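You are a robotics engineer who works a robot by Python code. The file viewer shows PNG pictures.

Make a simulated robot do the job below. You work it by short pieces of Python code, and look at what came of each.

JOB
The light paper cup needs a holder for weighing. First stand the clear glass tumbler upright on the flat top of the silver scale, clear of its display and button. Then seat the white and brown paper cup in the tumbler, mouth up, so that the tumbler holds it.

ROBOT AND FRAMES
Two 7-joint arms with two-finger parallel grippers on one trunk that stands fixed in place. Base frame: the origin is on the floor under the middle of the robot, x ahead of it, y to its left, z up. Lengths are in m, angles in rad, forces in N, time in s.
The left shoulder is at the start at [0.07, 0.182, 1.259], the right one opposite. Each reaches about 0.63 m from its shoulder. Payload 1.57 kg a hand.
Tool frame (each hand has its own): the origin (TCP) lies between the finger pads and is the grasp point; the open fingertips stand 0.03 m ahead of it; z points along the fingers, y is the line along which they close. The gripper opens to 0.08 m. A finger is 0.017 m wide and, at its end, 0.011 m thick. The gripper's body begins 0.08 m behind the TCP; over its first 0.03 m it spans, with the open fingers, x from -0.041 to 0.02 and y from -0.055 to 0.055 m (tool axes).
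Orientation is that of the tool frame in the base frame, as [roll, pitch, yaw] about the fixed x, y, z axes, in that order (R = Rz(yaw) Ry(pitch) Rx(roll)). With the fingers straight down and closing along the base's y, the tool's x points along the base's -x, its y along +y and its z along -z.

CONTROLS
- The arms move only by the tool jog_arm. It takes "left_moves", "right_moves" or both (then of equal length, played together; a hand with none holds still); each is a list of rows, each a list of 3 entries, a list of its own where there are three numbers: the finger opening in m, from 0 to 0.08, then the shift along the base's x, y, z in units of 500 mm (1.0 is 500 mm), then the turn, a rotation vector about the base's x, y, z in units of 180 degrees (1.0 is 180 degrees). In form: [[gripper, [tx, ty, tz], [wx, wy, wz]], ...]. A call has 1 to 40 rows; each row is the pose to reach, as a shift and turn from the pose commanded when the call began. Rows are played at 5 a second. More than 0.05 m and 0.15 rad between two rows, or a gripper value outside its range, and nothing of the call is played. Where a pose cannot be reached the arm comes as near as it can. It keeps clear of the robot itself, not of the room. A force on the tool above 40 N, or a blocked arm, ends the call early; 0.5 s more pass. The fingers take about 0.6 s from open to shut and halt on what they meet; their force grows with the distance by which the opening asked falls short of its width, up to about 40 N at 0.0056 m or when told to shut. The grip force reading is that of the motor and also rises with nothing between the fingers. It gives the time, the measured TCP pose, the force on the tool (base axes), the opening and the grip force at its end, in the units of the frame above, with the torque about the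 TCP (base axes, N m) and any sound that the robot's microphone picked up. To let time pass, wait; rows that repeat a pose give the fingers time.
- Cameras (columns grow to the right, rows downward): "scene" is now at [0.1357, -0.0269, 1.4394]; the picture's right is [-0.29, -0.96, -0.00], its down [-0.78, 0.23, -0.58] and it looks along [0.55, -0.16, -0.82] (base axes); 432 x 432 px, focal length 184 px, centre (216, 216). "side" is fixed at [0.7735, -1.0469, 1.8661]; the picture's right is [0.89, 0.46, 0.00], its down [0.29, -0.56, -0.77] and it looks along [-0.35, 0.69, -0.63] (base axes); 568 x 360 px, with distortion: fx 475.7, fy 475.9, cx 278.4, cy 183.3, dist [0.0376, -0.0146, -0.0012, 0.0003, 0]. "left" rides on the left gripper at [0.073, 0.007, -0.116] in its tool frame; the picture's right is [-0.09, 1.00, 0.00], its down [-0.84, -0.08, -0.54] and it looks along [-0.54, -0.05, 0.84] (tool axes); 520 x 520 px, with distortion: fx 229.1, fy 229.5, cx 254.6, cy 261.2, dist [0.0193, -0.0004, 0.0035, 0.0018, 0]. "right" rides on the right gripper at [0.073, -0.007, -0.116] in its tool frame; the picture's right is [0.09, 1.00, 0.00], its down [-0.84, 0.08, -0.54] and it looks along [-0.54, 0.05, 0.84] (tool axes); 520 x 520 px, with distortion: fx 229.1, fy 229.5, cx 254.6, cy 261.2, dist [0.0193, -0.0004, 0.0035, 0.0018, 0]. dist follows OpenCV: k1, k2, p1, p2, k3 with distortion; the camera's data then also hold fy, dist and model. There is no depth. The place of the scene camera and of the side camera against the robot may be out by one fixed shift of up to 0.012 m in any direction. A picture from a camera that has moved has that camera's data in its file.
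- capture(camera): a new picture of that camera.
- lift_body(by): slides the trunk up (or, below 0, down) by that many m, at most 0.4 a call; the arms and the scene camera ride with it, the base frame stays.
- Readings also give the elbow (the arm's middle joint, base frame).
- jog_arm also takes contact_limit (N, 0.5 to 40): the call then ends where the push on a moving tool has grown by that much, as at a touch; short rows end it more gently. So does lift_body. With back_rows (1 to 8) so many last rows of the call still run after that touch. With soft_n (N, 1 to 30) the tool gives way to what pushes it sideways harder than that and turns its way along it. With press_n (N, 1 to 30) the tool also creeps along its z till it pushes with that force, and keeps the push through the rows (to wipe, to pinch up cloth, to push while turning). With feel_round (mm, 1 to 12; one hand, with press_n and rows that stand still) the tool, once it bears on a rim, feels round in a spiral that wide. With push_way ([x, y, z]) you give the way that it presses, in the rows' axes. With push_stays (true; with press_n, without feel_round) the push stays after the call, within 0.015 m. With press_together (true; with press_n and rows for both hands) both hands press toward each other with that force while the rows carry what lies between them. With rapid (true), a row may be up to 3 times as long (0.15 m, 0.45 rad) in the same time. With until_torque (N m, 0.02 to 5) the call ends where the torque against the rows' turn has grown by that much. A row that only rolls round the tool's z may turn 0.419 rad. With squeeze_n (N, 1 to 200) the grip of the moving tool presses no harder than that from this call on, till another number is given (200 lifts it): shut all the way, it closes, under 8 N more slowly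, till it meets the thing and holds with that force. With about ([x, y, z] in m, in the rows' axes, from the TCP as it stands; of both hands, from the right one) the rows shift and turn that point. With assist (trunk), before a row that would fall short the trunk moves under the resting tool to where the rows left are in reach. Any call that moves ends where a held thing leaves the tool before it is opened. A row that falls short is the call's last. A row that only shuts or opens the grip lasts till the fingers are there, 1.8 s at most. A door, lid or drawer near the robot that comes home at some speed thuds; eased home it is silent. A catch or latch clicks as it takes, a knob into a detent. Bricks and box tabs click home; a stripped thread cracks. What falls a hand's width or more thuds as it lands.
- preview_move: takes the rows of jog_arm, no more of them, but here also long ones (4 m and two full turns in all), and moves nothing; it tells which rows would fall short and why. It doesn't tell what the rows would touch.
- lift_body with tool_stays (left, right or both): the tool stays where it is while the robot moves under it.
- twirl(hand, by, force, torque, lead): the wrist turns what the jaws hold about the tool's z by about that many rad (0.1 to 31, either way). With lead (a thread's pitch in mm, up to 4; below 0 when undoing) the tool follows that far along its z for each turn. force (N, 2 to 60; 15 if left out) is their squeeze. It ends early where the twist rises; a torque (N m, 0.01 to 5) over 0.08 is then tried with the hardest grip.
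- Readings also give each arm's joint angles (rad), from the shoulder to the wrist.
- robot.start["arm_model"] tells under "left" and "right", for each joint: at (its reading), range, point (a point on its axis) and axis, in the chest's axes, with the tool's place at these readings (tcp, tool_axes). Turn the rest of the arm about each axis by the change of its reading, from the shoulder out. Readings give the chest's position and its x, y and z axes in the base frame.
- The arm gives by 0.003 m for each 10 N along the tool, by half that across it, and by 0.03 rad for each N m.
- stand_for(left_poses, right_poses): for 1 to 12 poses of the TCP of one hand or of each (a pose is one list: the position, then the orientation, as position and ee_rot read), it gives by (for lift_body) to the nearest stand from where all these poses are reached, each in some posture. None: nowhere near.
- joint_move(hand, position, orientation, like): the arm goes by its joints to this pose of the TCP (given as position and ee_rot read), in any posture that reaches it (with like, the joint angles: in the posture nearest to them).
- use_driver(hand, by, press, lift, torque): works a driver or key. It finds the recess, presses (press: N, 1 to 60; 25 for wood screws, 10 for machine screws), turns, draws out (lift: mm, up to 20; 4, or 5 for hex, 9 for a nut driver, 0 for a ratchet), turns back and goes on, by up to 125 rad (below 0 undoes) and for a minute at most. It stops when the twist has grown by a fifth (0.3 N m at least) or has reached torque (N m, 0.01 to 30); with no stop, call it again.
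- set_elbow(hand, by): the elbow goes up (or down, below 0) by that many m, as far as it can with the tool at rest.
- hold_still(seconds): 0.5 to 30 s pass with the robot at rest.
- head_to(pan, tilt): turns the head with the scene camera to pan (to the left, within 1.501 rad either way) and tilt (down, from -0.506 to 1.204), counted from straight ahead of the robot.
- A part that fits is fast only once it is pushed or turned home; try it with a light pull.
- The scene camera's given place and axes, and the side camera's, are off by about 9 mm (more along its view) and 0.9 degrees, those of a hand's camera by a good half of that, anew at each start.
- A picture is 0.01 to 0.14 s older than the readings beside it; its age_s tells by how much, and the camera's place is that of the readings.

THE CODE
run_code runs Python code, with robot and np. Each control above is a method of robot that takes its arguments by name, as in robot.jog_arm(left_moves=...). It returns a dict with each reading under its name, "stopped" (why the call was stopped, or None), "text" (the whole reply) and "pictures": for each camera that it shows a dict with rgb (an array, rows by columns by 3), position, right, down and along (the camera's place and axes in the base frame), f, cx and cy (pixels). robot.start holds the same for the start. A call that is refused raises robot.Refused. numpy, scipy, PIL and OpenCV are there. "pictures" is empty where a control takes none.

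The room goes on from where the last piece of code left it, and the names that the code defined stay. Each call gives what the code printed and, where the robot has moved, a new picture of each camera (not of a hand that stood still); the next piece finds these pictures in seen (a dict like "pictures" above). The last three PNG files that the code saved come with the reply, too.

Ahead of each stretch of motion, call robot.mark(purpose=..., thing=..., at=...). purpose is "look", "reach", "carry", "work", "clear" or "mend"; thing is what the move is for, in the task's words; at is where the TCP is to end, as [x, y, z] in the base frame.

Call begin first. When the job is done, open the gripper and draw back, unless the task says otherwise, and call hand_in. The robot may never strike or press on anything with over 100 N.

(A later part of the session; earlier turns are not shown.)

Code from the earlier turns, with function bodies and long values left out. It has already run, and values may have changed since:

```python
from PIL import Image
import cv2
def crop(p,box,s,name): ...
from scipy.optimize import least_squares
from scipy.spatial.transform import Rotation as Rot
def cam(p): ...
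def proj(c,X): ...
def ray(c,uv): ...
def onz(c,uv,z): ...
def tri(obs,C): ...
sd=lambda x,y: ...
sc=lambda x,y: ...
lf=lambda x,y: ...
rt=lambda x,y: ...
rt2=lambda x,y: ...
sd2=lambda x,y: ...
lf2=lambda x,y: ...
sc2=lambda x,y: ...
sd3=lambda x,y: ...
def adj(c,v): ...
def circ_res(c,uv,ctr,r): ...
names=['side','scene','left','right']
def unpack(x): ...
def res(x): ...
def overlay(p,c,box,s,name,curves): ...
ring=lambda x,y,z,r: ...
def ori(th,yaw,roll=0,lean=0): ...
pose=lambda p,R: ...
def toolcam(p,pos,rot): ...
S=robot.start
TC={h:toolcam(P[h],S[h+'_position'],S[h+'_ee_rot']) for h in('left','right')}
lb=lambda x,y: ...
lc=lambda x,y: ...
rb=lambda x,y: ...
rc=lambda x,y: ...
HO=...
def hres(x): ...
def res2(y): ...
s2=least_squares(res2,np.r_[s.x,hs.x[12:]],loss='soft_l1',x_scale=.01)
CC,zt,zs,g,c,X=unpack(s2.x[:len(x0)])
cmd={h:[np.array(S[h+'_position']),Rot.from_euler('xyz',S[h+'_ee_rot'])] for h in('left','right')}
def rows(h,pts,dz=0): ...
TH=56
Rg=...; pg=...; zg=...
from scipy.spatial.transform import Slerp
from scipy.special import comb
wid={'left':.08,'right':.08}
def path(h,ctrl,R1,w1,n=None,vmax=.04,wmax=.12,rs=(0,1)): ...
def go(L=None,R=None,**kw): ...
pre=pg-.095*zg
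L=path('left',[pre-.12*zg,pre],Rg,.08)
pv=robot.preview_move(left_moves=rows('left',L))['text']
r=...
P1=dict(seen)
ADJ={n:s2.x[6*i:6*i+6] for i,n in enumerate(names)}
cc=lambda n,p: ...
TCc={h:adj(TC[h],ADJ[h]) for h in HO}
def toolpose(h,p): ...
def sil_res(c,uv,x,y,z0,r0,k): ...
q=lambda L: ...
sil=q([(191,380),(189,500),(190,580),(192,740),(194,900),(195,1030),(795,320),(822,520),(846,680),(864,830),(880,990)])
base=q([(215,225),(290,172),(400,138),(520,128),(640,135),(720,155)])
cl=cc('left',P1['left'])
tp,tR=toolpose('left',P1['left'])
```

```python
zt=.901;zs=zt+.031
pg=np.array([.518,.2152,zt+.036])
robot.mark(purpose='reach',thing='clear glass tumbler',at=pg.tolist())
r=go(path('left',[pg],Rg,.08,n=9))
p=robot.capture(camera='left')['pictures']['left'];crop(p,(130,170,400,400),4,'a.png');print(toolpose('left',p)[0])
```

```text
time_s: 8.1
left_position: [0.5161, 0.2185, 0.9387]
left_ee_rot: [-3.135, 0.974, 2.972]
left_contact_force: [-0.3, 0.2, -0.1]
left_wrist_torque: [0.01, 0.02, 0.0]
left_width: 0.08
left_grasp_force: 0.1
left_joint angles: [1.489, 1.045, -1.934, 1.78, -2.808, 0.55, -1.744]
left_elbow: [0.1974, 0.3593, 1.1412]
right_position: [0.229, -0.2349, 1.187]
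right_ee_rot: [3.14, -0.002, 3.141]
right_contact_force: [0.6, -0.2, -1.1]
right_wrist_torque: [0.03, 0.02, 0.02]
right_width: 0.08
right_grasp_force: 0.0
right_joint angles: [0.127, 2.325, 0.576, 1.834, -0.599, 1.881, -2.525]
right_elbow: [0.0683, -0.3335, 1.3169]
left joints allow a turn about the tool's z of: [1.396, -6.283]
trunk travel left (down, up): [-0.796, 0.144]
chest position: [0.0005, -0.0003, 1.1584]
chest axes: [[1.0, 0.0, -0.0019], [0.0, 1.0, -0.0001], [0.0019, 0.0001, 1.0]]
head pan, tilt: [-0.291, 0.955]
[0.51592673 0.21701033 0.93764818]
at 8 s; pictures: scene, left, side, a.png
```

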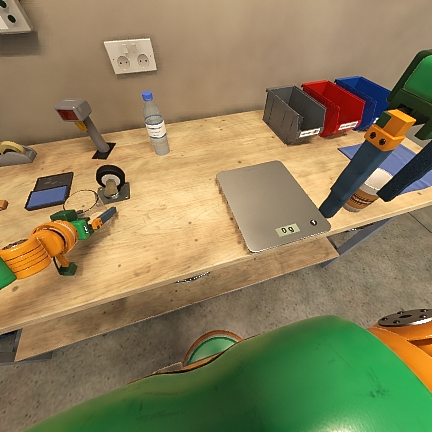

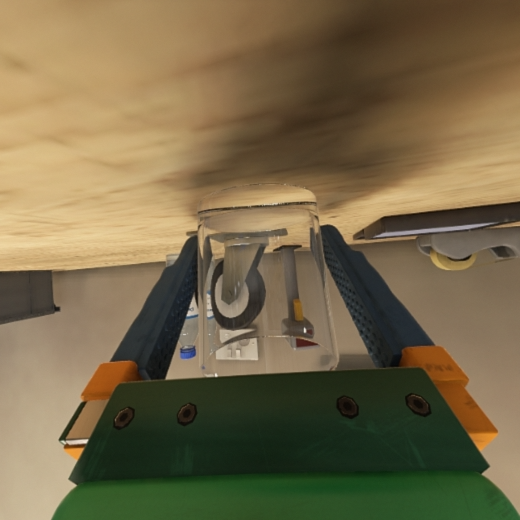

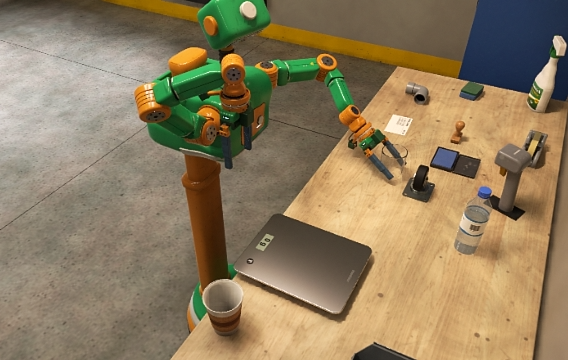

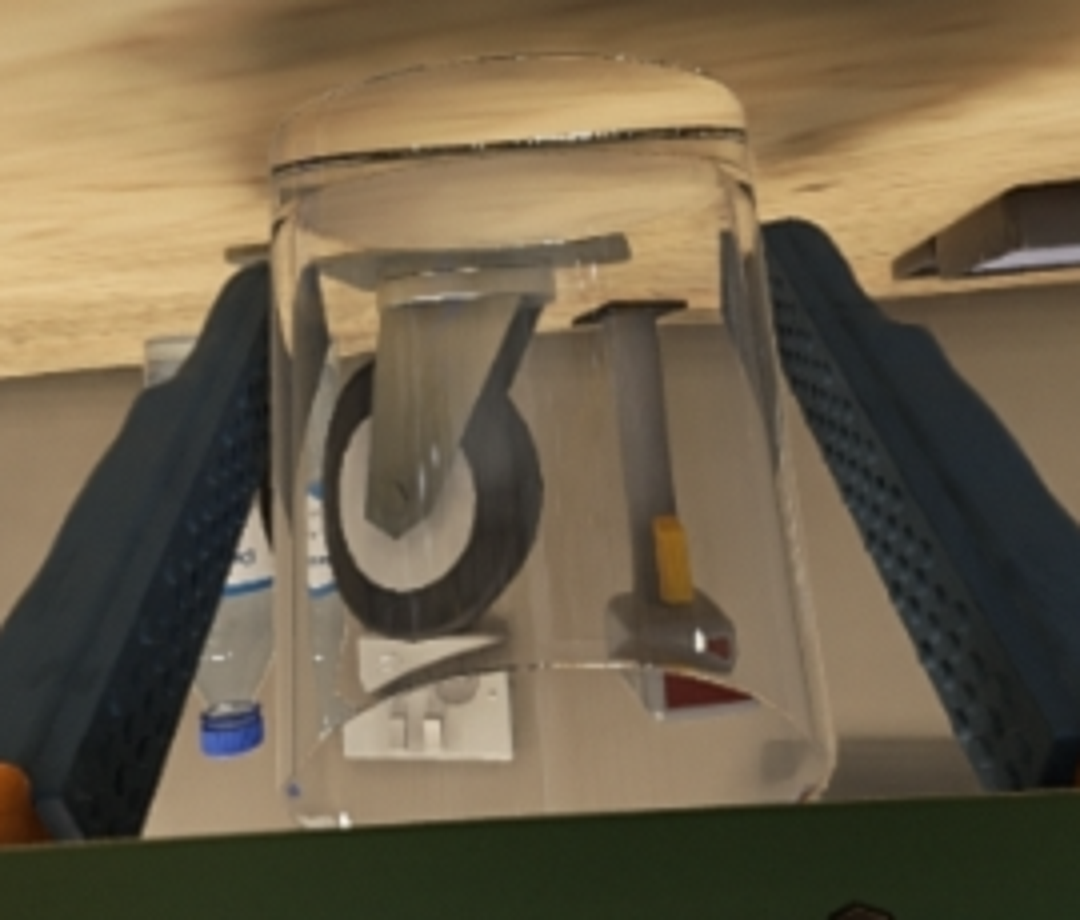

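```python
r=go([(0,*cmd['left'])],squeeze_n=24)
Rp=ori(TH,-48);pp=np.array([.428,-.245,zs+.036])
L=path('left',[pg+[0,0,.10],pg+[-.04,-.12,.11],pp+[.015,.08,.07],pp+[0,0,.07],pp+[0,0,.018]],Rp,0,vmax=.04,rs=(.06,.95))
print(len(L),robot.preview_move(left_moves=rows('left',L))['text']);print(np.array([a[1] for a in L]).round(3))
```

```text
time_s: 9.0
left_position: [0.5179, 0.2178, 0.9374]
left_ee_rot: [-3.131, 0.973, 2.975]
left_contact_force: [0.7, -0.5, 0.9]
left_mean force: [0.11, 0.24, 0.22]
left_wrist_torque: [0.0, 0.04, 0.03]
left_width: 0.0735
left_grasp_force: 23.6
left_joint angles: [1.485, 1.045, -1.932, 1.775, -2.812, 0.545, -1.742]
left_elbow: [0.1992, 0.3603, 1.1406]
right_position: [0.2299, -0.2362, 1.186]
right_ee_rot: [3.14, -0.002, 3.141]
right_contact_force: [-0.4, 0.8, 0.2]
right_mean force: [-0.04, 0.15, 0.23]
right_wrist_torque: [0.01, 0.03, -0.01]
right_width: 0.08
right_grasp_force: 0.0
right_joint angles: [0.127, 2.325, 0.576, 1.834, -0.599, 1.881, -2.525]
right_elbow: [0.0683, -0.3335, 1.3169]
left joints allow a turn about the tool's z of: [1.396, -6.283]
trunk travel left (down, up): [-0.796, 0.144]
chest position: [0.0006, -0.0008, 1.1585]
chest axes: [[1.0, -0.0001, -0.002], [0.0001, 1.0, 0.0004], [0.002, -0.0004, 1.0]]
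head pan, tilt: [-0.291, 0.955]
21 every row is in reach
[[ 0.518  0.215  0.941]
 [ 0.518  0.214  0.951]
 [ 0.516  0.21   0.966]
 [ 0.513  0.199  0.984]
 [ 0.508  0.18   1.   ]
 [ 0.502  0.154  1.012]
 [ 0.495  0.124  1.021]
 [ 0.488  0.09   1.027]
 [ 0.481  0.054  1.032]
 [ 0.474  0.017  1.034]
 [ 0.467 -0.02   1.036]
 [ 0.46  -0.057  1.036]
 [ 0.453 -0.093  1.035]
 [ 0.448 -0.128  1.033]
 [ 0.442 -0.16   1.03 ]
 [ 0.437 -0.188  1.026]
 [ 0.433 -0.213  1.02 ]
 [ 0.43  -0.232  1.011]
 [ 0.428 -0.242  0.999]
 [ 0.428 -0.245  0.99 ]
 [ 0.428 -0.245  0.986]]
at 9 s; pictures: scene, left, side
```

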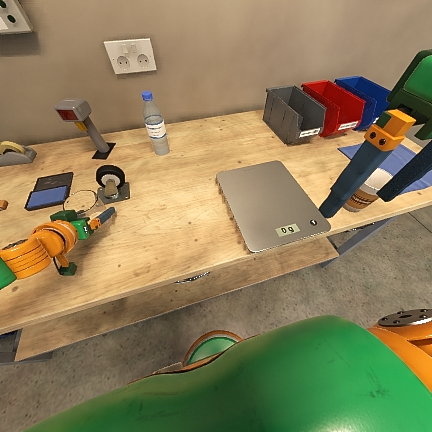

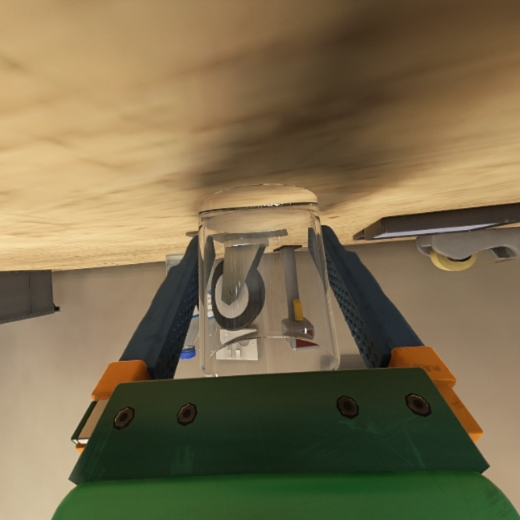

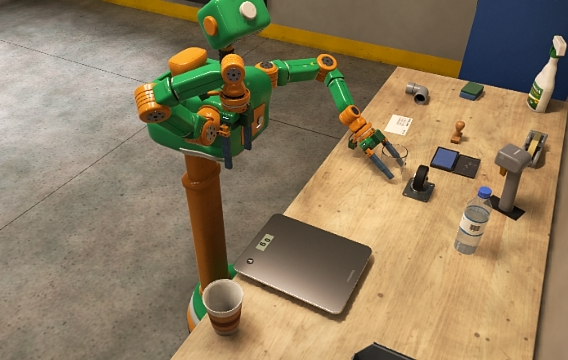

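```python
Pg=seen['left']
robot.mark(purpose='carry',thing='clear glass tumbler',at=pp.tolist())
r=go(L)
p=robot.capture(camera='left')['pictures']['left'];print(toolpose('left',p)[0])
Image.fromarray(np.hstack([overlay(a,None,(170,160,360,390),4,None,[]) for a in(Pg,p)])).save('a.png')
```

```text
time_s: 11.2
left_position: [0.4852, 0.0854, 1.0284]
left_ee_rot: [3.139, 0.977, 2.759]
left_contact_force: [-0.1, 0.8, -0.3]
left_wrist_torque: [0.0, -0.02, 0.0]
left_width: 0.056
left_grasp_force: 0.1
left_joint angles: [1.773, 0.82, -1.883, 2.068, -2.491, 0.855, -1.829]
left_elbow: [0.2332, 0.3279, 1.1848]
right_position: [0.2298, -0.2357, 1.1862]
right_ee_rot: [3.14, -0.002, 3.141]
right_contact_force: [-0.7, 0.3, 0.2]
right_wrist_torque: [-0.02, 0.0, -0.02]
right_width: 0.08
right_grasp_force: 0.1
right_joint angles: [0.129, 2.321, 0.574, 1.845, -0.6, 1.876, -2.522]
right_elbow: [0.0711, -0.3375, 1.3201]
left joints allow a turn about the tool's z of: [1.92, -6.109]
trunk travel left (down, up): [-0.798, 0.142]
chest position: [0.0022, 0.0015, 1.1613]
chest axes: [[1.0, 0.0, -0.0019], [0.0, 1.0, 0.0], [0.0019, 0.0, 1.0]]
head pan, tilt: [-0.291, 0.955]
stopped in row 9 (left hand): the held thing left the tool; the commanded pose is now the measured one
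[0.48523772 0.08386058 1.02772623]
at 11 s; pictures: scene, left, side, a.png
```

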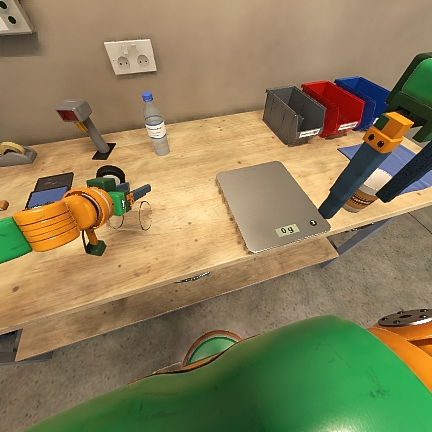

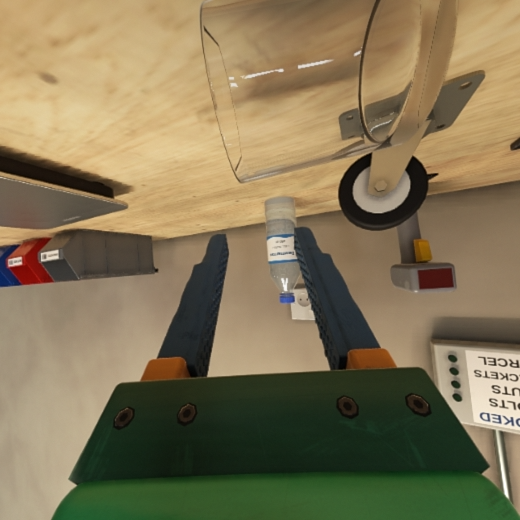

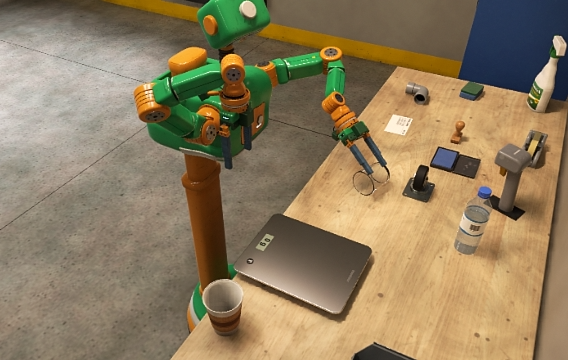

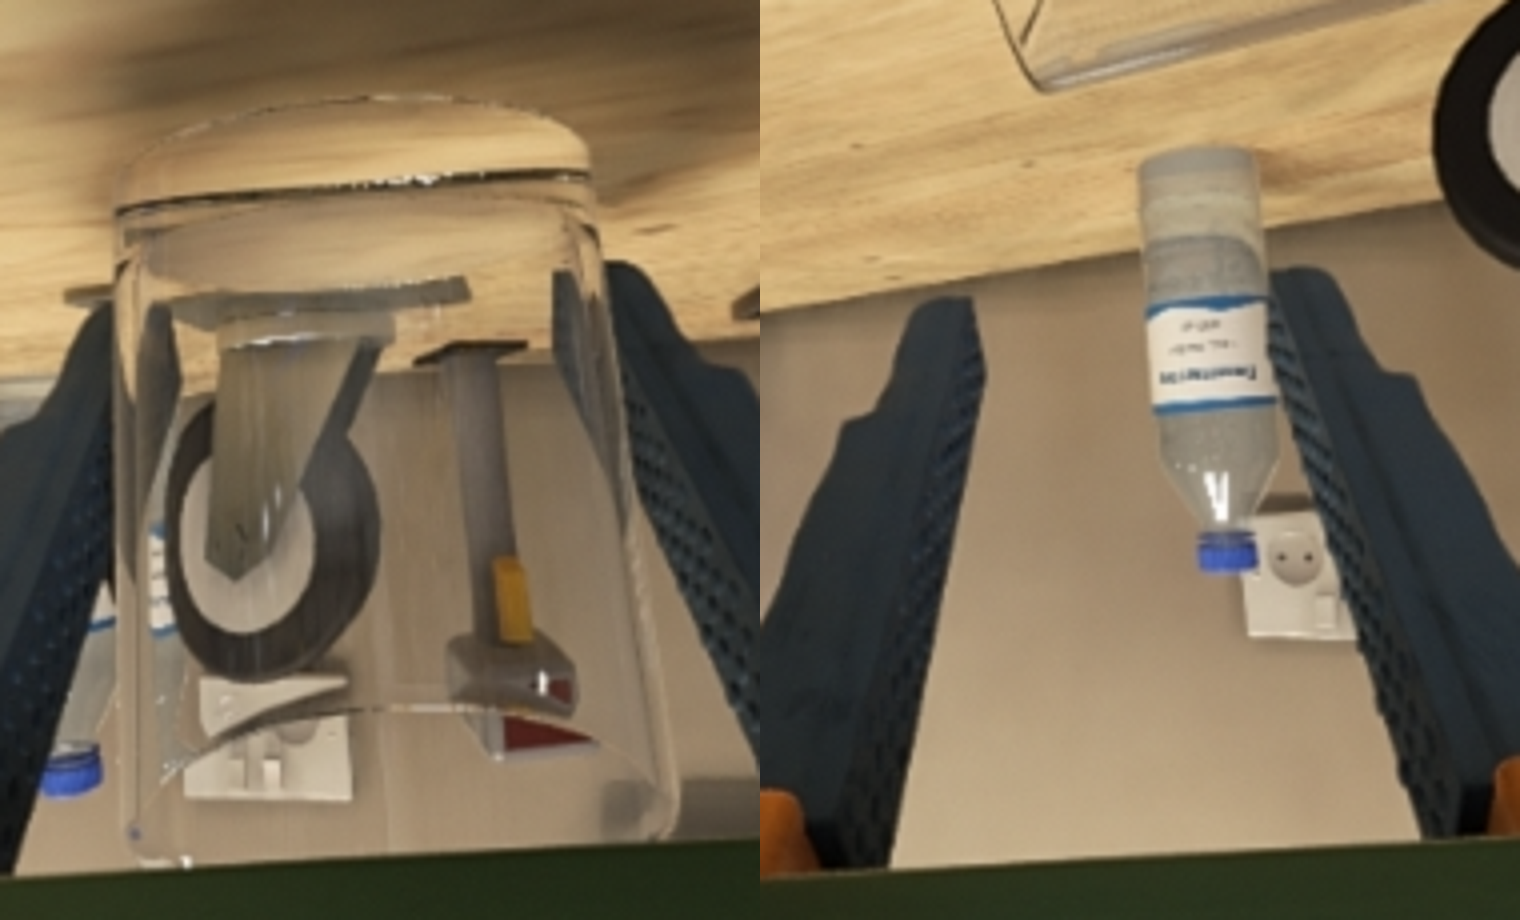

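```python
P2=dict(seen)
r=robot.capture(camera='left');p2=r['pictures']['left'];print(r['text'][:200])
Image.fromarray(np.hstack([overlay(a,None,(180,0,500,240),2,None,[]) for a in(p,P2['left'],p2)])).save('a.png')
crop(P2['side'],(335,140,445,220),10,'b.png')
crop(P2['scene'],(85,165,175,245),12,'c.png')
```

```text
taken
at 13 s; pictures: a.png, b.png, c.png
```

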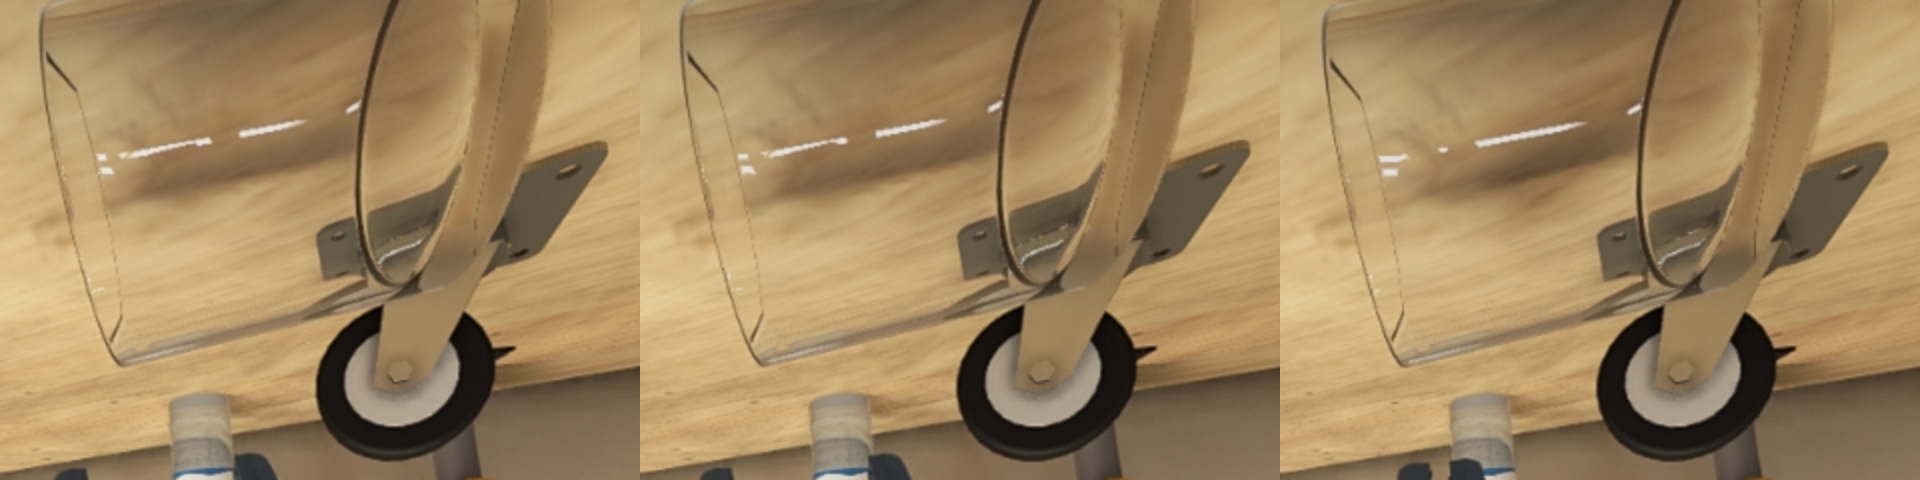

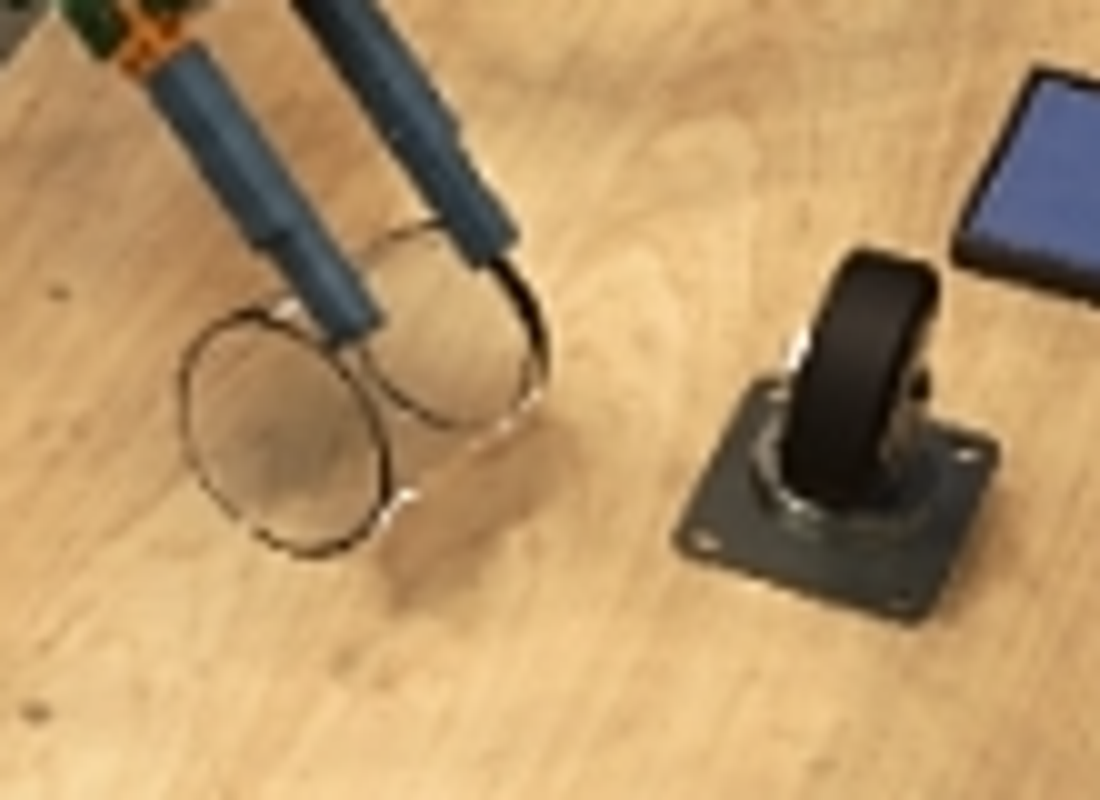

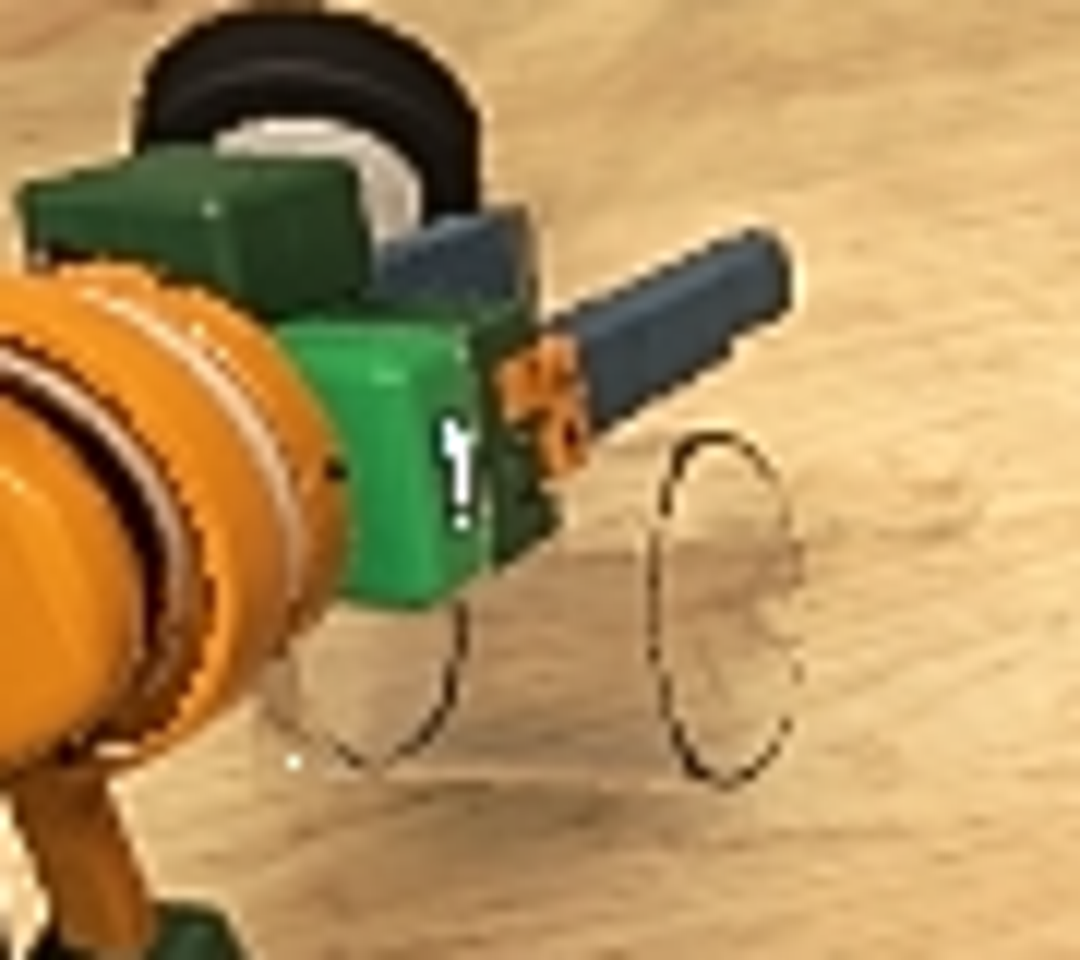

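```python
P3={n:robot.capture(camera=n)['pictures'][n] for n in names}
crop(P3['left'],(180,0,500,240),4,'a.png')
crop(P3['side'],(335,140,445,220),10,'b.png')
crop(P3['scene'],(85,165,175,245),12,'c.png')
```

```text
at 13 s; pictures: a.png, b.png, c.png
```

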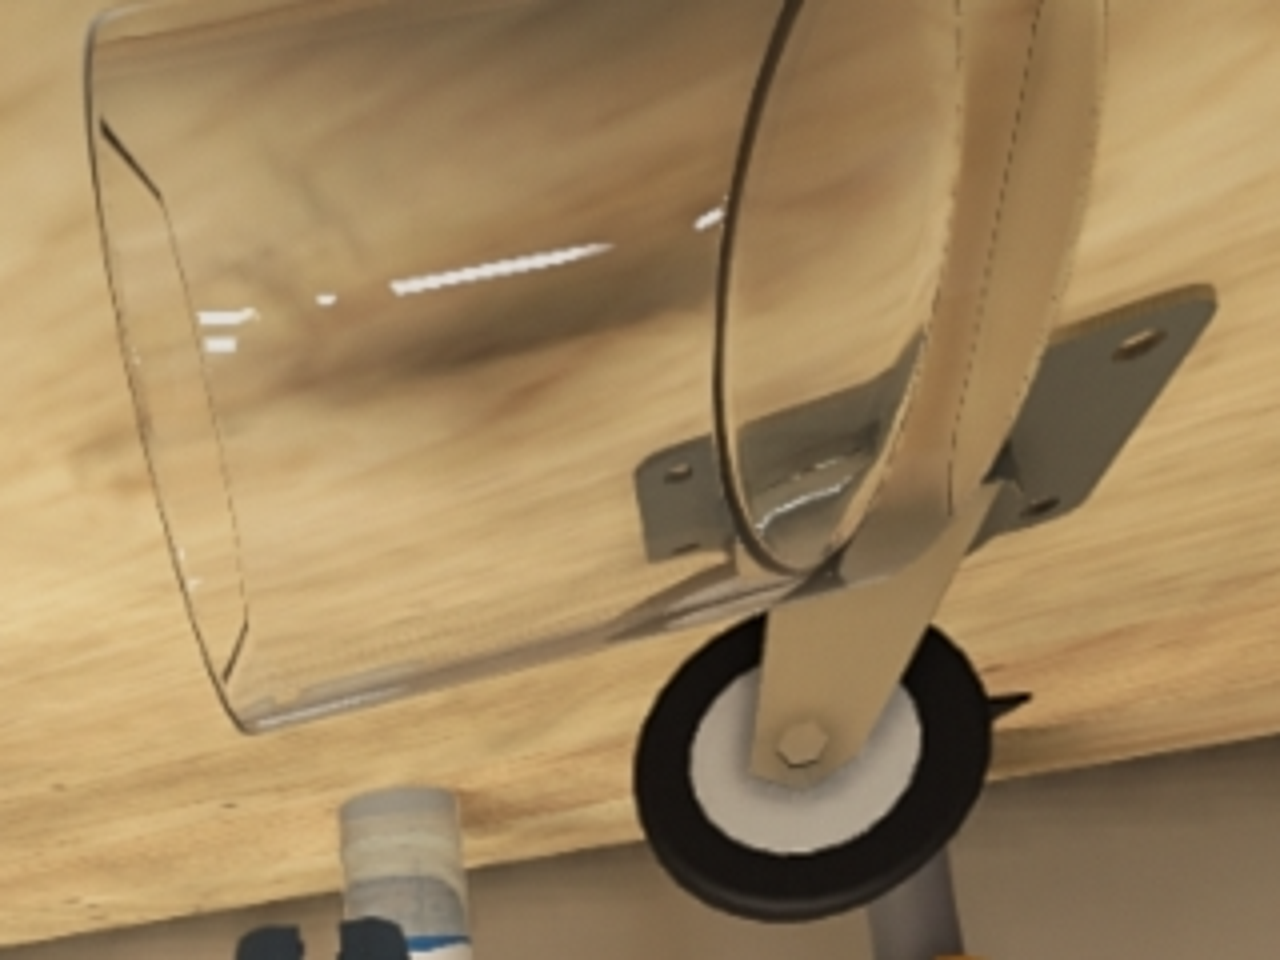

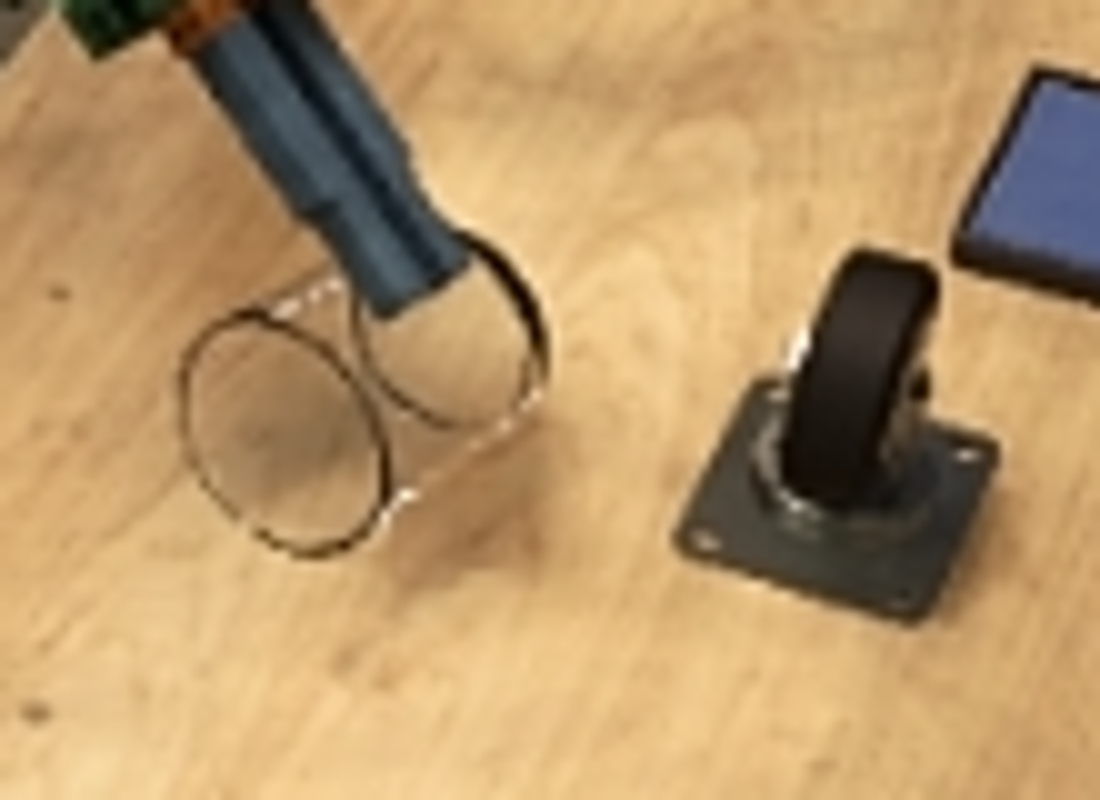

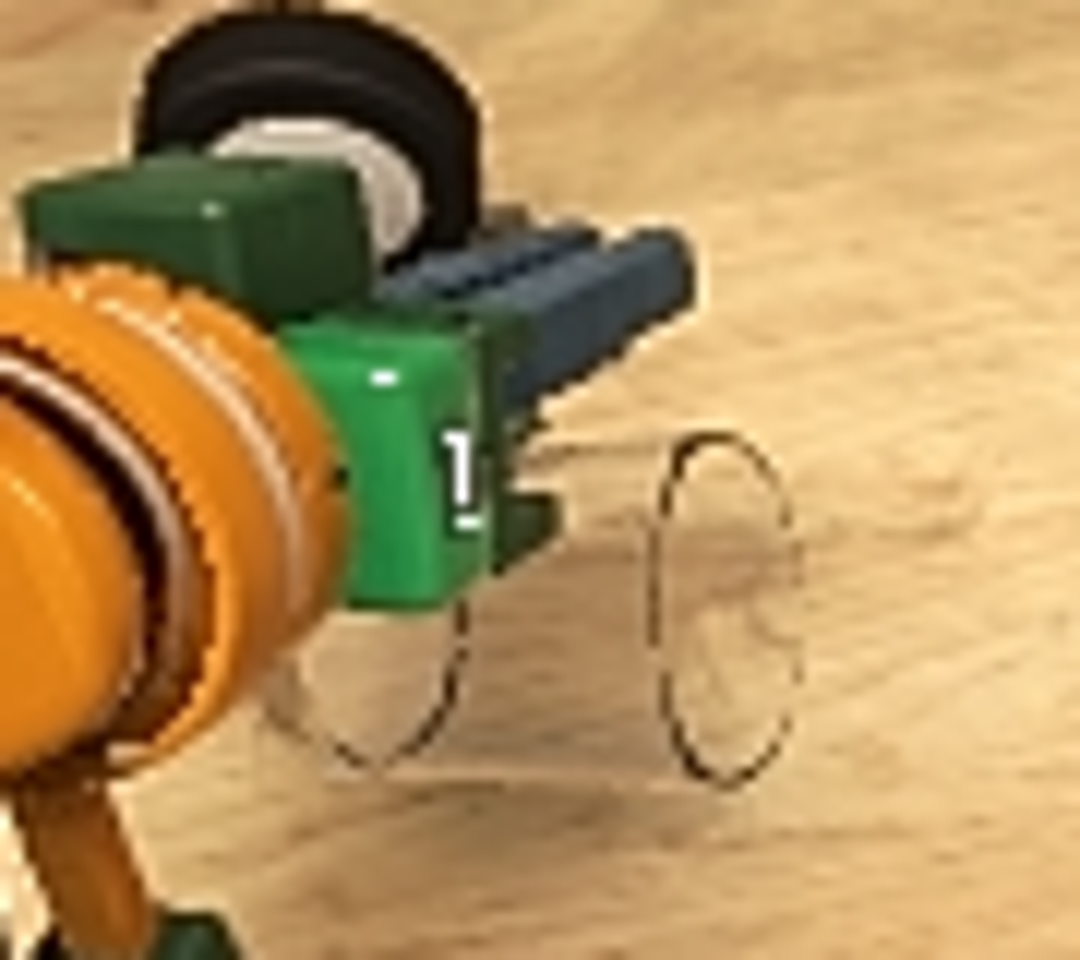

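```python
GH=.090;GR0=.0349;GK=.0549
def basis(a):
    e1=np.cross(a,[0.01,0,1.]) if abs(a[2])<.9 else np.cross(a,[1.,0,0]);e1/=np.linalg.norm(e1);return e1,np.cross(a,e1)
def ring3(ctr,a,r,n=60):
    e1,e2=basis(a);t=np.linspace(0,2*np.pi,n);return ctr+r*(np.cos(t)[:,None]*e1+np.sin(t)[:,None]*e2)
def polyd(poly,uv):
    return np.array([cv2.pointPolygonTest((poly*100).astype(np.float32),(float(u[0]*100),float(u[1]*100)),True)/100 for u in uv])
def hull(c,*R_):
    return cv2.convexHull(proj(c,np.vstack(R_)).astype(np.float32)).reshape(-1,2)
l3=lambda L:[(180+x/4,y/4) for x,y in L];s3=lambda L:[(335+x/10,140+y/10) for x,y in L];c3=lambda L:[(85+x/12,165+y/12) for x,y in L]
rimo=dict(side=s3([(183,400),(200,340),(250,312),(320,342),(368,405),(387,480),(360,535),(310,554),(260,535),(200,460)]),
 scene=c3([(712,436),(675,465),(654,570),(665,700),(695,770),(730,783),(785,730),(800,580),(780,485)]),
 left=l3([(88,70),(100,220),(130,400),(175,570),(228,705),(170,230),(205,400),(240,570)]))
silL=l3([(300,722),(450,685),(600,648),(760,608),(880,580),(1106,50),(1092,190),(1050,330),(1012,430),(140,4)])
C3={n:cc(n,P3[n]) for n in names}
def gl(v):
    a=np.array([np.cos(v[3])*np.cos(v[4]),np.sin(v[3])*np.cos(v[4]),np.sin(v[4])]);return v[:3],a
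def f(v):
    m,a=gl(v);r=[]
    for n in rimo:
        off=0 if n=='left' else v[5:8]
        r.append(polyd(proj(C3[n],ring3(m+off,a,.0392,300)),rimo[n])/(1 if n=='left' else .5))
    r.append(polyd(hull(C3['left'],ring3(m,a,GR0+GK*GH,300),ring3(m+a*GH,a,GR0-.0005,300)),silL))
    r.append(v[5:8]/.003);r.append([(v[4]+GK)/.01]);return np.concatenate(r)
def fit(f,v0,h=2e-4):
    J=lambda v:np.array([(f(v+h*e)-f(v-h*e))/2/h for e in np.eye(len(v))]).T
    return least_squares(f,v0,jac=J,x_scale=.01,loss='soft_l1')
m0=tri(dict(side=s3([(285,433)])[0],scene=c3([(727,610)])[0]),C3);print(m0)
o=fit(f,np.r_[m0[0],1.35,-GK,0,0,0]);gm,ga=gl(o.x);print(o.x.round(4),o.cost,np.degrees(o.x[3]),gm+ga*GH)
overlay(P3['left'],C3['left'],(180,0,500,240),4,'a.png',[ring3(gm,ga,.0398,100),ring3(gm+ga*GH,ga,GR0,100)]);
```

```text
(array([0.46994691, 0.07863821, 0.93745585]), {'side': [-0.2, 0.2], 'scene': [-0.3, -0.2]})
[ 4.6920e-01  7.7400e-02  9.4140e-01  1.2653e+00 -5.8700e-02  4.0000e-04
 -5.0000e-04 -3.2000e-03] 10.505543121639002 72.49447726553812 [0.49622404 0.16306513 0.93614538]
at 13 s; pictures: a.png
```

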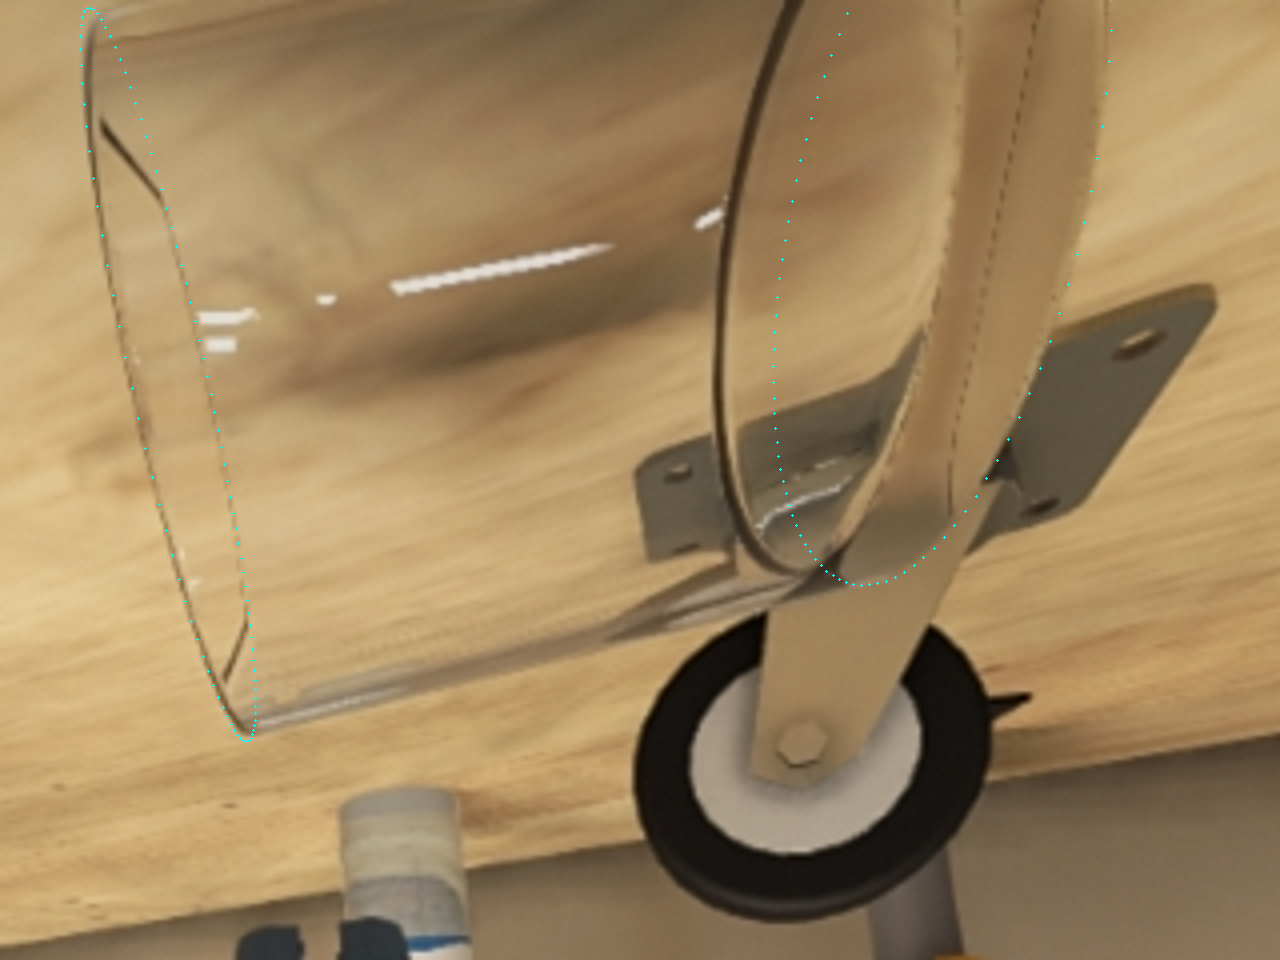

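```python
hd=np.degrees(o.x[3]);TAP=np.degrees(np.arctan(GK));GW=.0386
Rk=ori(0,hd-90,0,90+np.degrees(o.x[4])-TAP);zk=Rk.apply([0,0,1]);print(zk,Rk.apply([0,1,0]))
upv=np.array([0,0,1.])-ga[2]*ga;upv/=np.linalg.norm(upv)
pk=gm+GW*upv+.014*zk+[0,0,.001];print(pk)
g_m=Rk.inv().apply(gm+[0,0,.001]-pk);g_a=Rk.inv().apply(ga);g_b=g_m+GH*g_a;print(g_m,g_a,g_b)
Lh=(np.array([.36,.30,1.09]),ori(45,-10))
for yw in(-5,-17.5,-35):
  for pl in[(.43,-.265),(.415,-.265)]:
    Ru=ori(0,yw,0,-TAP);tb=lambda b,R:np.array(b)-R.apply(g_b)
    pts=[(.04,pk-.075*zk+[0,0,.004],Rk),(.04,pk,Rk),(0,pk+[0,0,.02],Rk),(0,tb([.41,-.09,zs+.02],Ru),Ru),(0,tb([*pl,zs+.02],Ru),Ru),(0,tb([*pl,zs],Ru),Ru),(0.03,tb([*pl,zs+.07],Ru),Ru)]
    print(yw,pl,Ru.apply(g_a).round(3),robot.preview_move(right_moves=rows('right',pts),left_moves=rows('left',[(.08,*Lh)]*len(pts)))['text'][:250])
```

```text
[ 0.29886198  0.94755063 -0.11326657] [0.03407033 0.10802096 0.99356464]
[0.47406364 0.09280494 0.97937008]
[ 2.13958564e-17 -3.85419608e-02 -1.18840464e-02] [-2.99586373e-17  5.48174520e-02  9.98496393e-01] [ 1.86995790e-17 -3.36083901e-02  7.79806290e-02]
-5 (0.43, -0.265) [ 0.  0. -1.] right hand would fall short: row 1, 2, 3, 4, 5 (row 1: joint 1, 7 at its end (1 is at the shoulder); short by 0.098 m and 0.367 rad; another posture of the arm reaches the last pose; with assist the robot looks for a place from which the rows are in 
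-5 (0.415, -0.265) [ 0.  0. -1.] right hand would fall short: row 1, 2, 3, 4, 5 (row 1: joint 1, 7 at its end (1 is at the shoulder); short by 0.098 m and 0.367 rad; another posture of the arm reaches the last pose; with assist the robot looks for a place from which the rows are in 
-17.5 (0.43, -0.265) [ 0.  0. -1.] right hand would fall short: row 1, 2, 3, 4, 5, 7 (row 1: joint 1, 7 at its end (1 is at the shoulder); short by 0.098 m and 0.367 rad; another posture of the arm reaches the last pose; with assist the robot looks for a place from which the rows are 
-17.5 (0.415, -0.265) [ 0.  0. -1.] right hand would fall short: row 1, 2, 3, 4, 5 (row 1: joint 1, 7 at its end (1 is at the shoulder); short by 0.098 m and 0.367 rad; another posture of the arm reaches the last pose; with assist the robot looks for a place from which the rows are in 
-35 (0.43, -0.265) [ 0.  0. -1.] right hand would fall short: row 1, 2, 3, 4, 5, 6, 7 (row 1: joint 1, 7 at its end (1 is at the shoulder); short by 0.098 m and 0.367 rad; another posture of the arm reaches the last pose; with assist the robot looks for a place from which the rows a
-35 (0.415, -0.265) [ 0.  0. -1.] right hand would fall short: row 1, 2, 3, 4, 5, 7 (row 1: joint 1, 7 at its end (1 is at the shoulder); short by 0.098 m and 0.367 rad; another posture of the arm reaches the last pose; with assist the robot looks for a place from which the rows are
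at 13 s; pictures: scene, left, side
```

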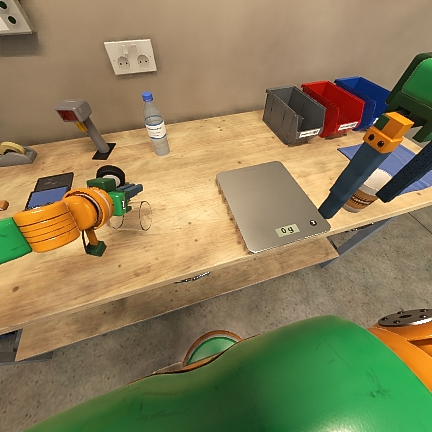

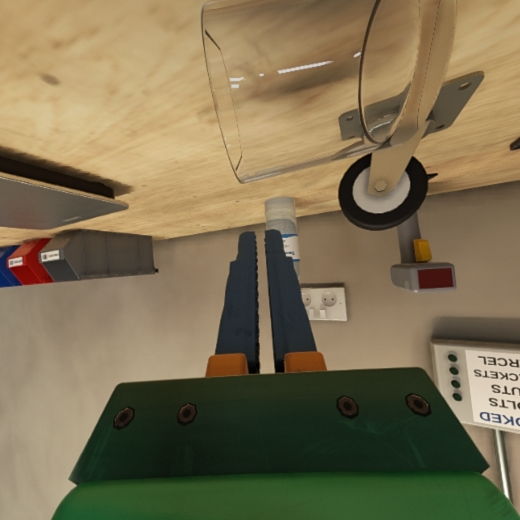

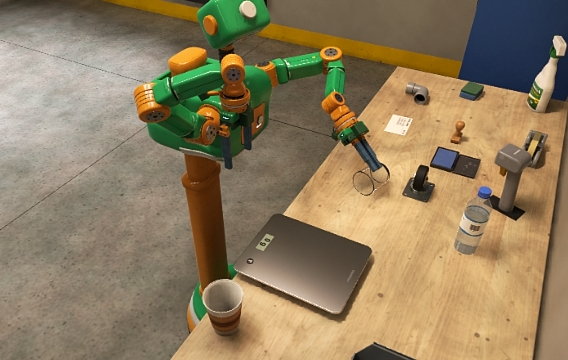

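```python
AM=S['arm_model']
def fk(h,qv,ch=np.array([.002,0,1.159])):
    m=AM[h];R=np.eye(3);t=np.zeros(3);pts=[]
    for i in range(7):
        p=np.array(m['point'][i]);ax=np.array(m['axis'][i]);Ri=Rot.from_rotvec(ax/np.linalg.norm(ax)*(qv[i]-m['at'][i])).as_matrix()
        pts.append(R@p+t+ch);t=R@(p-Ri@p)+t;R=R@Ri
    return R@m['tcp']+t+ch,Rot.from_matrix(R@np.array(m['tool_axes']).T),np.array(pts)
def iks(h,p,R,n=40):
    lo,hi=np.array(AM[h]['range']).T;out=[];rg=np.random.default_rng(0)
    for _ in range(n):
        def f(qv):
            a,b,_=fk(h,qv);return np.r_[a-p,.2*(b*R.inv()).as_rotvec()]
        s=least_squares(f,rg.uniform(lo,hi),bounds=(lo,hi),max_nfev=40)
        if s.cost<1e-7:out.append(s.x)
    return out
Zr=lambda d:Rot.from_euler('z',d,degrees=True)
Rk0=Rk;Rk=Rk0*Zr(180)
for qv in sorted(iks('right',pk,Rk,30),key=lambda a:a[0]):print(qv.round(2),fk('right',qv)[2][3].round(3))
g_m=Rk.inv().apply(gm+[0,0,.001]-pk);g_a=Rk.inv().apply(ga);g_b=g_m+GH*g_a
prek=pk-.075*zk+[0,0,.004]
p0,Rr=cmd['right'];sl=Slerp([0,1],Rot.concatenate([Rr,Rk0]))
app=[(.04,p0+(prek-p0)*e,sl(e)*Zr(180*e)) for e in(.25,.5,.75,1)]
for yw in(-17.5,30,60):
    pl=(.43,-.265)
    Ru=ori(0,yw,180,-TAP)
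    pts=app+[(.04,pk,Rk),(0,pk+[0,0,.02],Rk),(0,tb([.41,-.09,zs+.02],Ru),Ru),(0,tb([*pl,zs+.02],Ru),Ru),(0,tb([*pl,zs],Ru),Ru),(0.03,tb([*pl,zs+.07],Ru),Ru)]
    print(yw,pl,Ru.apply(g_a).round(3),robot.preview_move(right_moves=rows('right',pts),left_moves=rows('left',[(.08,*Lh)]*len(pts)))['text'][:250])
```

```text
[ 0.62 -0.33  0.19  1.09  1.05 -1.29 -3.  ] [ 0.209 -0.114  1.003]
[ 0.62 -0.34  0.2   1.09  1.03 -1.29 -3.  ] [ 0.209 -0.112  1.003]
[ 0.66  0.02 -0.43  1.09  1.61 -0.92 -2.9 ] [ 0.22  -0.175  0.999]
[ 1.12  0.33 -1.53  1.09 -0.03  0.49 -0.4 ] [ 0.263 -0.229  1.067]
[ 1.15  0.33 -1.59  1.09  0.08  0.49 -0.47] [ 0.265 -0.229  1.072]
[ 1.15  0.33 -1.59  1.09  0.08  0.49 -0.47] [ 0.265 -0.229  1.072]
-17.5 (0.43, -0.265) [ 0. -0. -1.] right hand would fall short: row 4, 5, 6, 7, 8, 9, 10 (row 4: joint 1, 2 at its end (1 is at the shoulder); short by 0.082 m and 4.52 rad; another posture of the arm reaches the last pose; with assist the robot looks for a place from which the rows a
30 (0.43, -0.265) [ 0.  0. -1.] right hand would fall short: row 4, 5, 6, 7, 8, 9, 10 (row 4: joint 1, 2 at its end (1 is at the shoulder); short by 0.082 m and 4.52 rad; another posture of the arm reaches the last pose; with assist the robot looks for a place from which the rows a
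60 (0.43, -0.265) [ 0.  0. -1.] right hand would fall short: row 4, 5, 6, 7, 8 (row 4: joint 1, 2 at its end (1 is at the shoulder); short by 0.082 m and 4.52 rad; another posture of the arm reaches the last pose; with assist the robot looks for a place from which the rows are in r
at 13 s; pictures: scene, side
```

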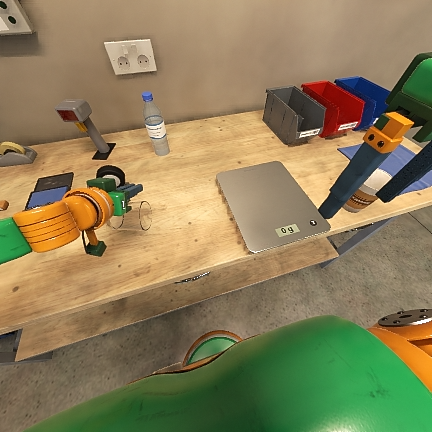

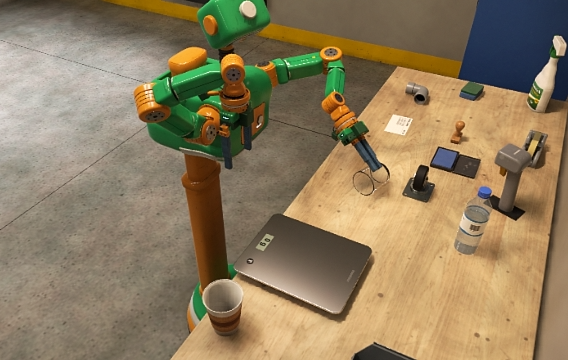

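```python
def rows(h,pts,dz=0):
    p0,R_=cmd[h];out=[];prev=np.zeros(3)
    for w,p,R in pts:
        v=(R*R_.inv()).as_rotvec();n=np.linalg.norm(v)
        if n>1e-6:
            v2=v*(1-2*np.pi/n)
            if np.linalg.norm(v2-prev)<np.linalg.norm(v-prev):v=v2
        prev=v;out.append([float(w),((np.array(p)+[0,0,dz]-p0)/.5).tolist(),(v/np.pi).tolist()])
    return out
for dz in(0,.08,.11,.14):
  for yw in(30,70):
    Ru=ori(0,yw,180,-TAP);Rm=ori(0,(yw-17.5)/2,180,40)
    pts=app+[(.04,pk,Rk),(0,pk+[0,0,.02],Rk),(0,tb([.45,.04,zt+.05],Rm),Rm),(0,tb([.42,-.09,zs+.02],Ru),Ru),(0,tb([*pl,zs+.02],Ru),Ru),(0,tb([*pl,zs],Ru),Ru),(0.03,tb([*pl,zs+.07],Ru),Ru)]
    print(dz,yw,robot.preview_move(right_moves=rows('right',pts,dz),left_moves=rows('left',[(.08,*Lh)]*len(pts),dz))['text'][:350])
for qv in sorted(iks('right',pk+[0,0,.12],Rk,60),key=lambda a:a[0]):print(qv.round(2),fk('right',qv)[2][3].round(3)-[0,0,.12])
```

```text
0 30 right hand would fall short: row 4, 5, 6, 7, 8, 9 (row 4: joint 1, 2 at its end (1 is at the shoulder); short by 0.056 m and 0.611 rad; another posture of the arm reaches the last pose; with assist the robot looks for a place from which the rows are in reach)
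0 70 right hand would fall short: row 4, 5, 6, 7, 8, 9 (row 4: joint 1, 2 at its end (1 is at the shoulder); short by 0.056 m and 0.611 rad; another posture of the arm reaches the last pose; with assist the robot looks for a place from which the rows are in reach)
0.08 30 right hand would fall short: row 4, 5, 6, 7, 8, 9, 11 (row 4: joint 1, 2 at its end (1 is at the shoulder); short by 0.013 m and 0.122 rad; another posture of the arm reaches the last pose; with assist the robot looks for a place from which the rows are in reach)
0.08 70 right hand would fall short: row 4, 5, 6, 7, 8, 9 (row 4: joint 1, 2 at its end (1 is at the shoulder); short by 0.013 m and 0.122 rad; another posture of the arm reaches the last pose; with assist the robot looks for a place from which the rows are in reach)
0.11 30 right hand would fall short: row 5, 6, 7, 8, 9, 11 (row 5: joint 1, 2 at its end (1 is at the shoulder); short by 0.073 m and 0.0 rad; another posture of the arm reaches the last pose; with assist the robot looks for a place from which the rows are in reach)
0.11 70 right hand would fall short: row 5, 6, 7, 8, 9 (row 5: joint 1, 2 at its end (1 is at the shoulder); short by 0.073 m and 0.0 rad; another posture of the arm reaches the last pose; with assist the robot looks for a place from which the rows are in reach)
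0.14 30 right hand would fall short: row 5, 6, 7, 8, 9, 10, 11 (row 5: joint 1, 2 at its end (1 is at the shoulder); short by 0.058 m and 0.0 rad; the last pose is in reach with the trunk moved by 0.1 m; with assist the robot looks for a place from which the rows are in reach)
0.14 70 right hand would fall short: row 5, 6, 7, 8, 9, 10, 11 (row 5: joint 1, 2 at its end (1 is at the shoulder); short by 0.058 m and 0.0 rad; another posture of the arm reaches the last pose; with assist the robot looks for a place from which the rows are in reach)
[ 0.78 -0.29  0.03  1.39  1.01 -1.36 -2.49] [ 0.233 -0.118  0.907]
[ 0.79 -0.37  0.13  1.39  0.92 -1.43 -2.54] [ 0.231 -0.104  0.911]
[ 0.83 -0.   -0.34  1.39 -1.82  1.07  0.79] [ 0.245 -0.172  0.907]
[ 0.98  0.25 -0.75  1.39  1.67 -0.75 -2.33] [ 0.258 -0.22   0.934]
[ 1.    0.27 -0.78  1.39 -1.44  0.73  0.81] [ 0.259 -0.223  0.937]
[ 1.11  0.36 -1.    1.39 -1.23  0.58  0.75] [ 0.265 -0.239  0.958]
[ 1.15  0.38 -1.05  1.39 -1.16  0.55  0.73] [ 0.266 -0.242  0.963]
[ 1.2   0.4  -1.15  1.39  2.1  -0.49 -2.47] [ 0.268 -0.247  0.973]
[ 1.25  0.42 -1.23  1.39 -0.93  0.45  0.61] [ 0.27  -0.25   0.981]
[ 1.29  0.43 -1.3   1.39 -0.82  0.41  0.54] [ 0.271 -0.252  0.989]
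[ 1.37  0.45 -1.42  1.39 -0.59  0.36  0.39] [ 0.273 -0.255  1.002]
[ 1.46  0.45 -1.56  1.39 -0.29  0.33  0.17] [ 0.275 -0.256  1.016]
[ 1.58  0.44 -1.76  1.39  0.22  0.32 -0.22] [ 0.277 -0.254  1.038]
[ 1.89  0.3  -2.28  1.39 -1.96 -0.56  2.3 ] [ 0.277 -0.229  1.093]
at 13 s; pictures: scene, side
```

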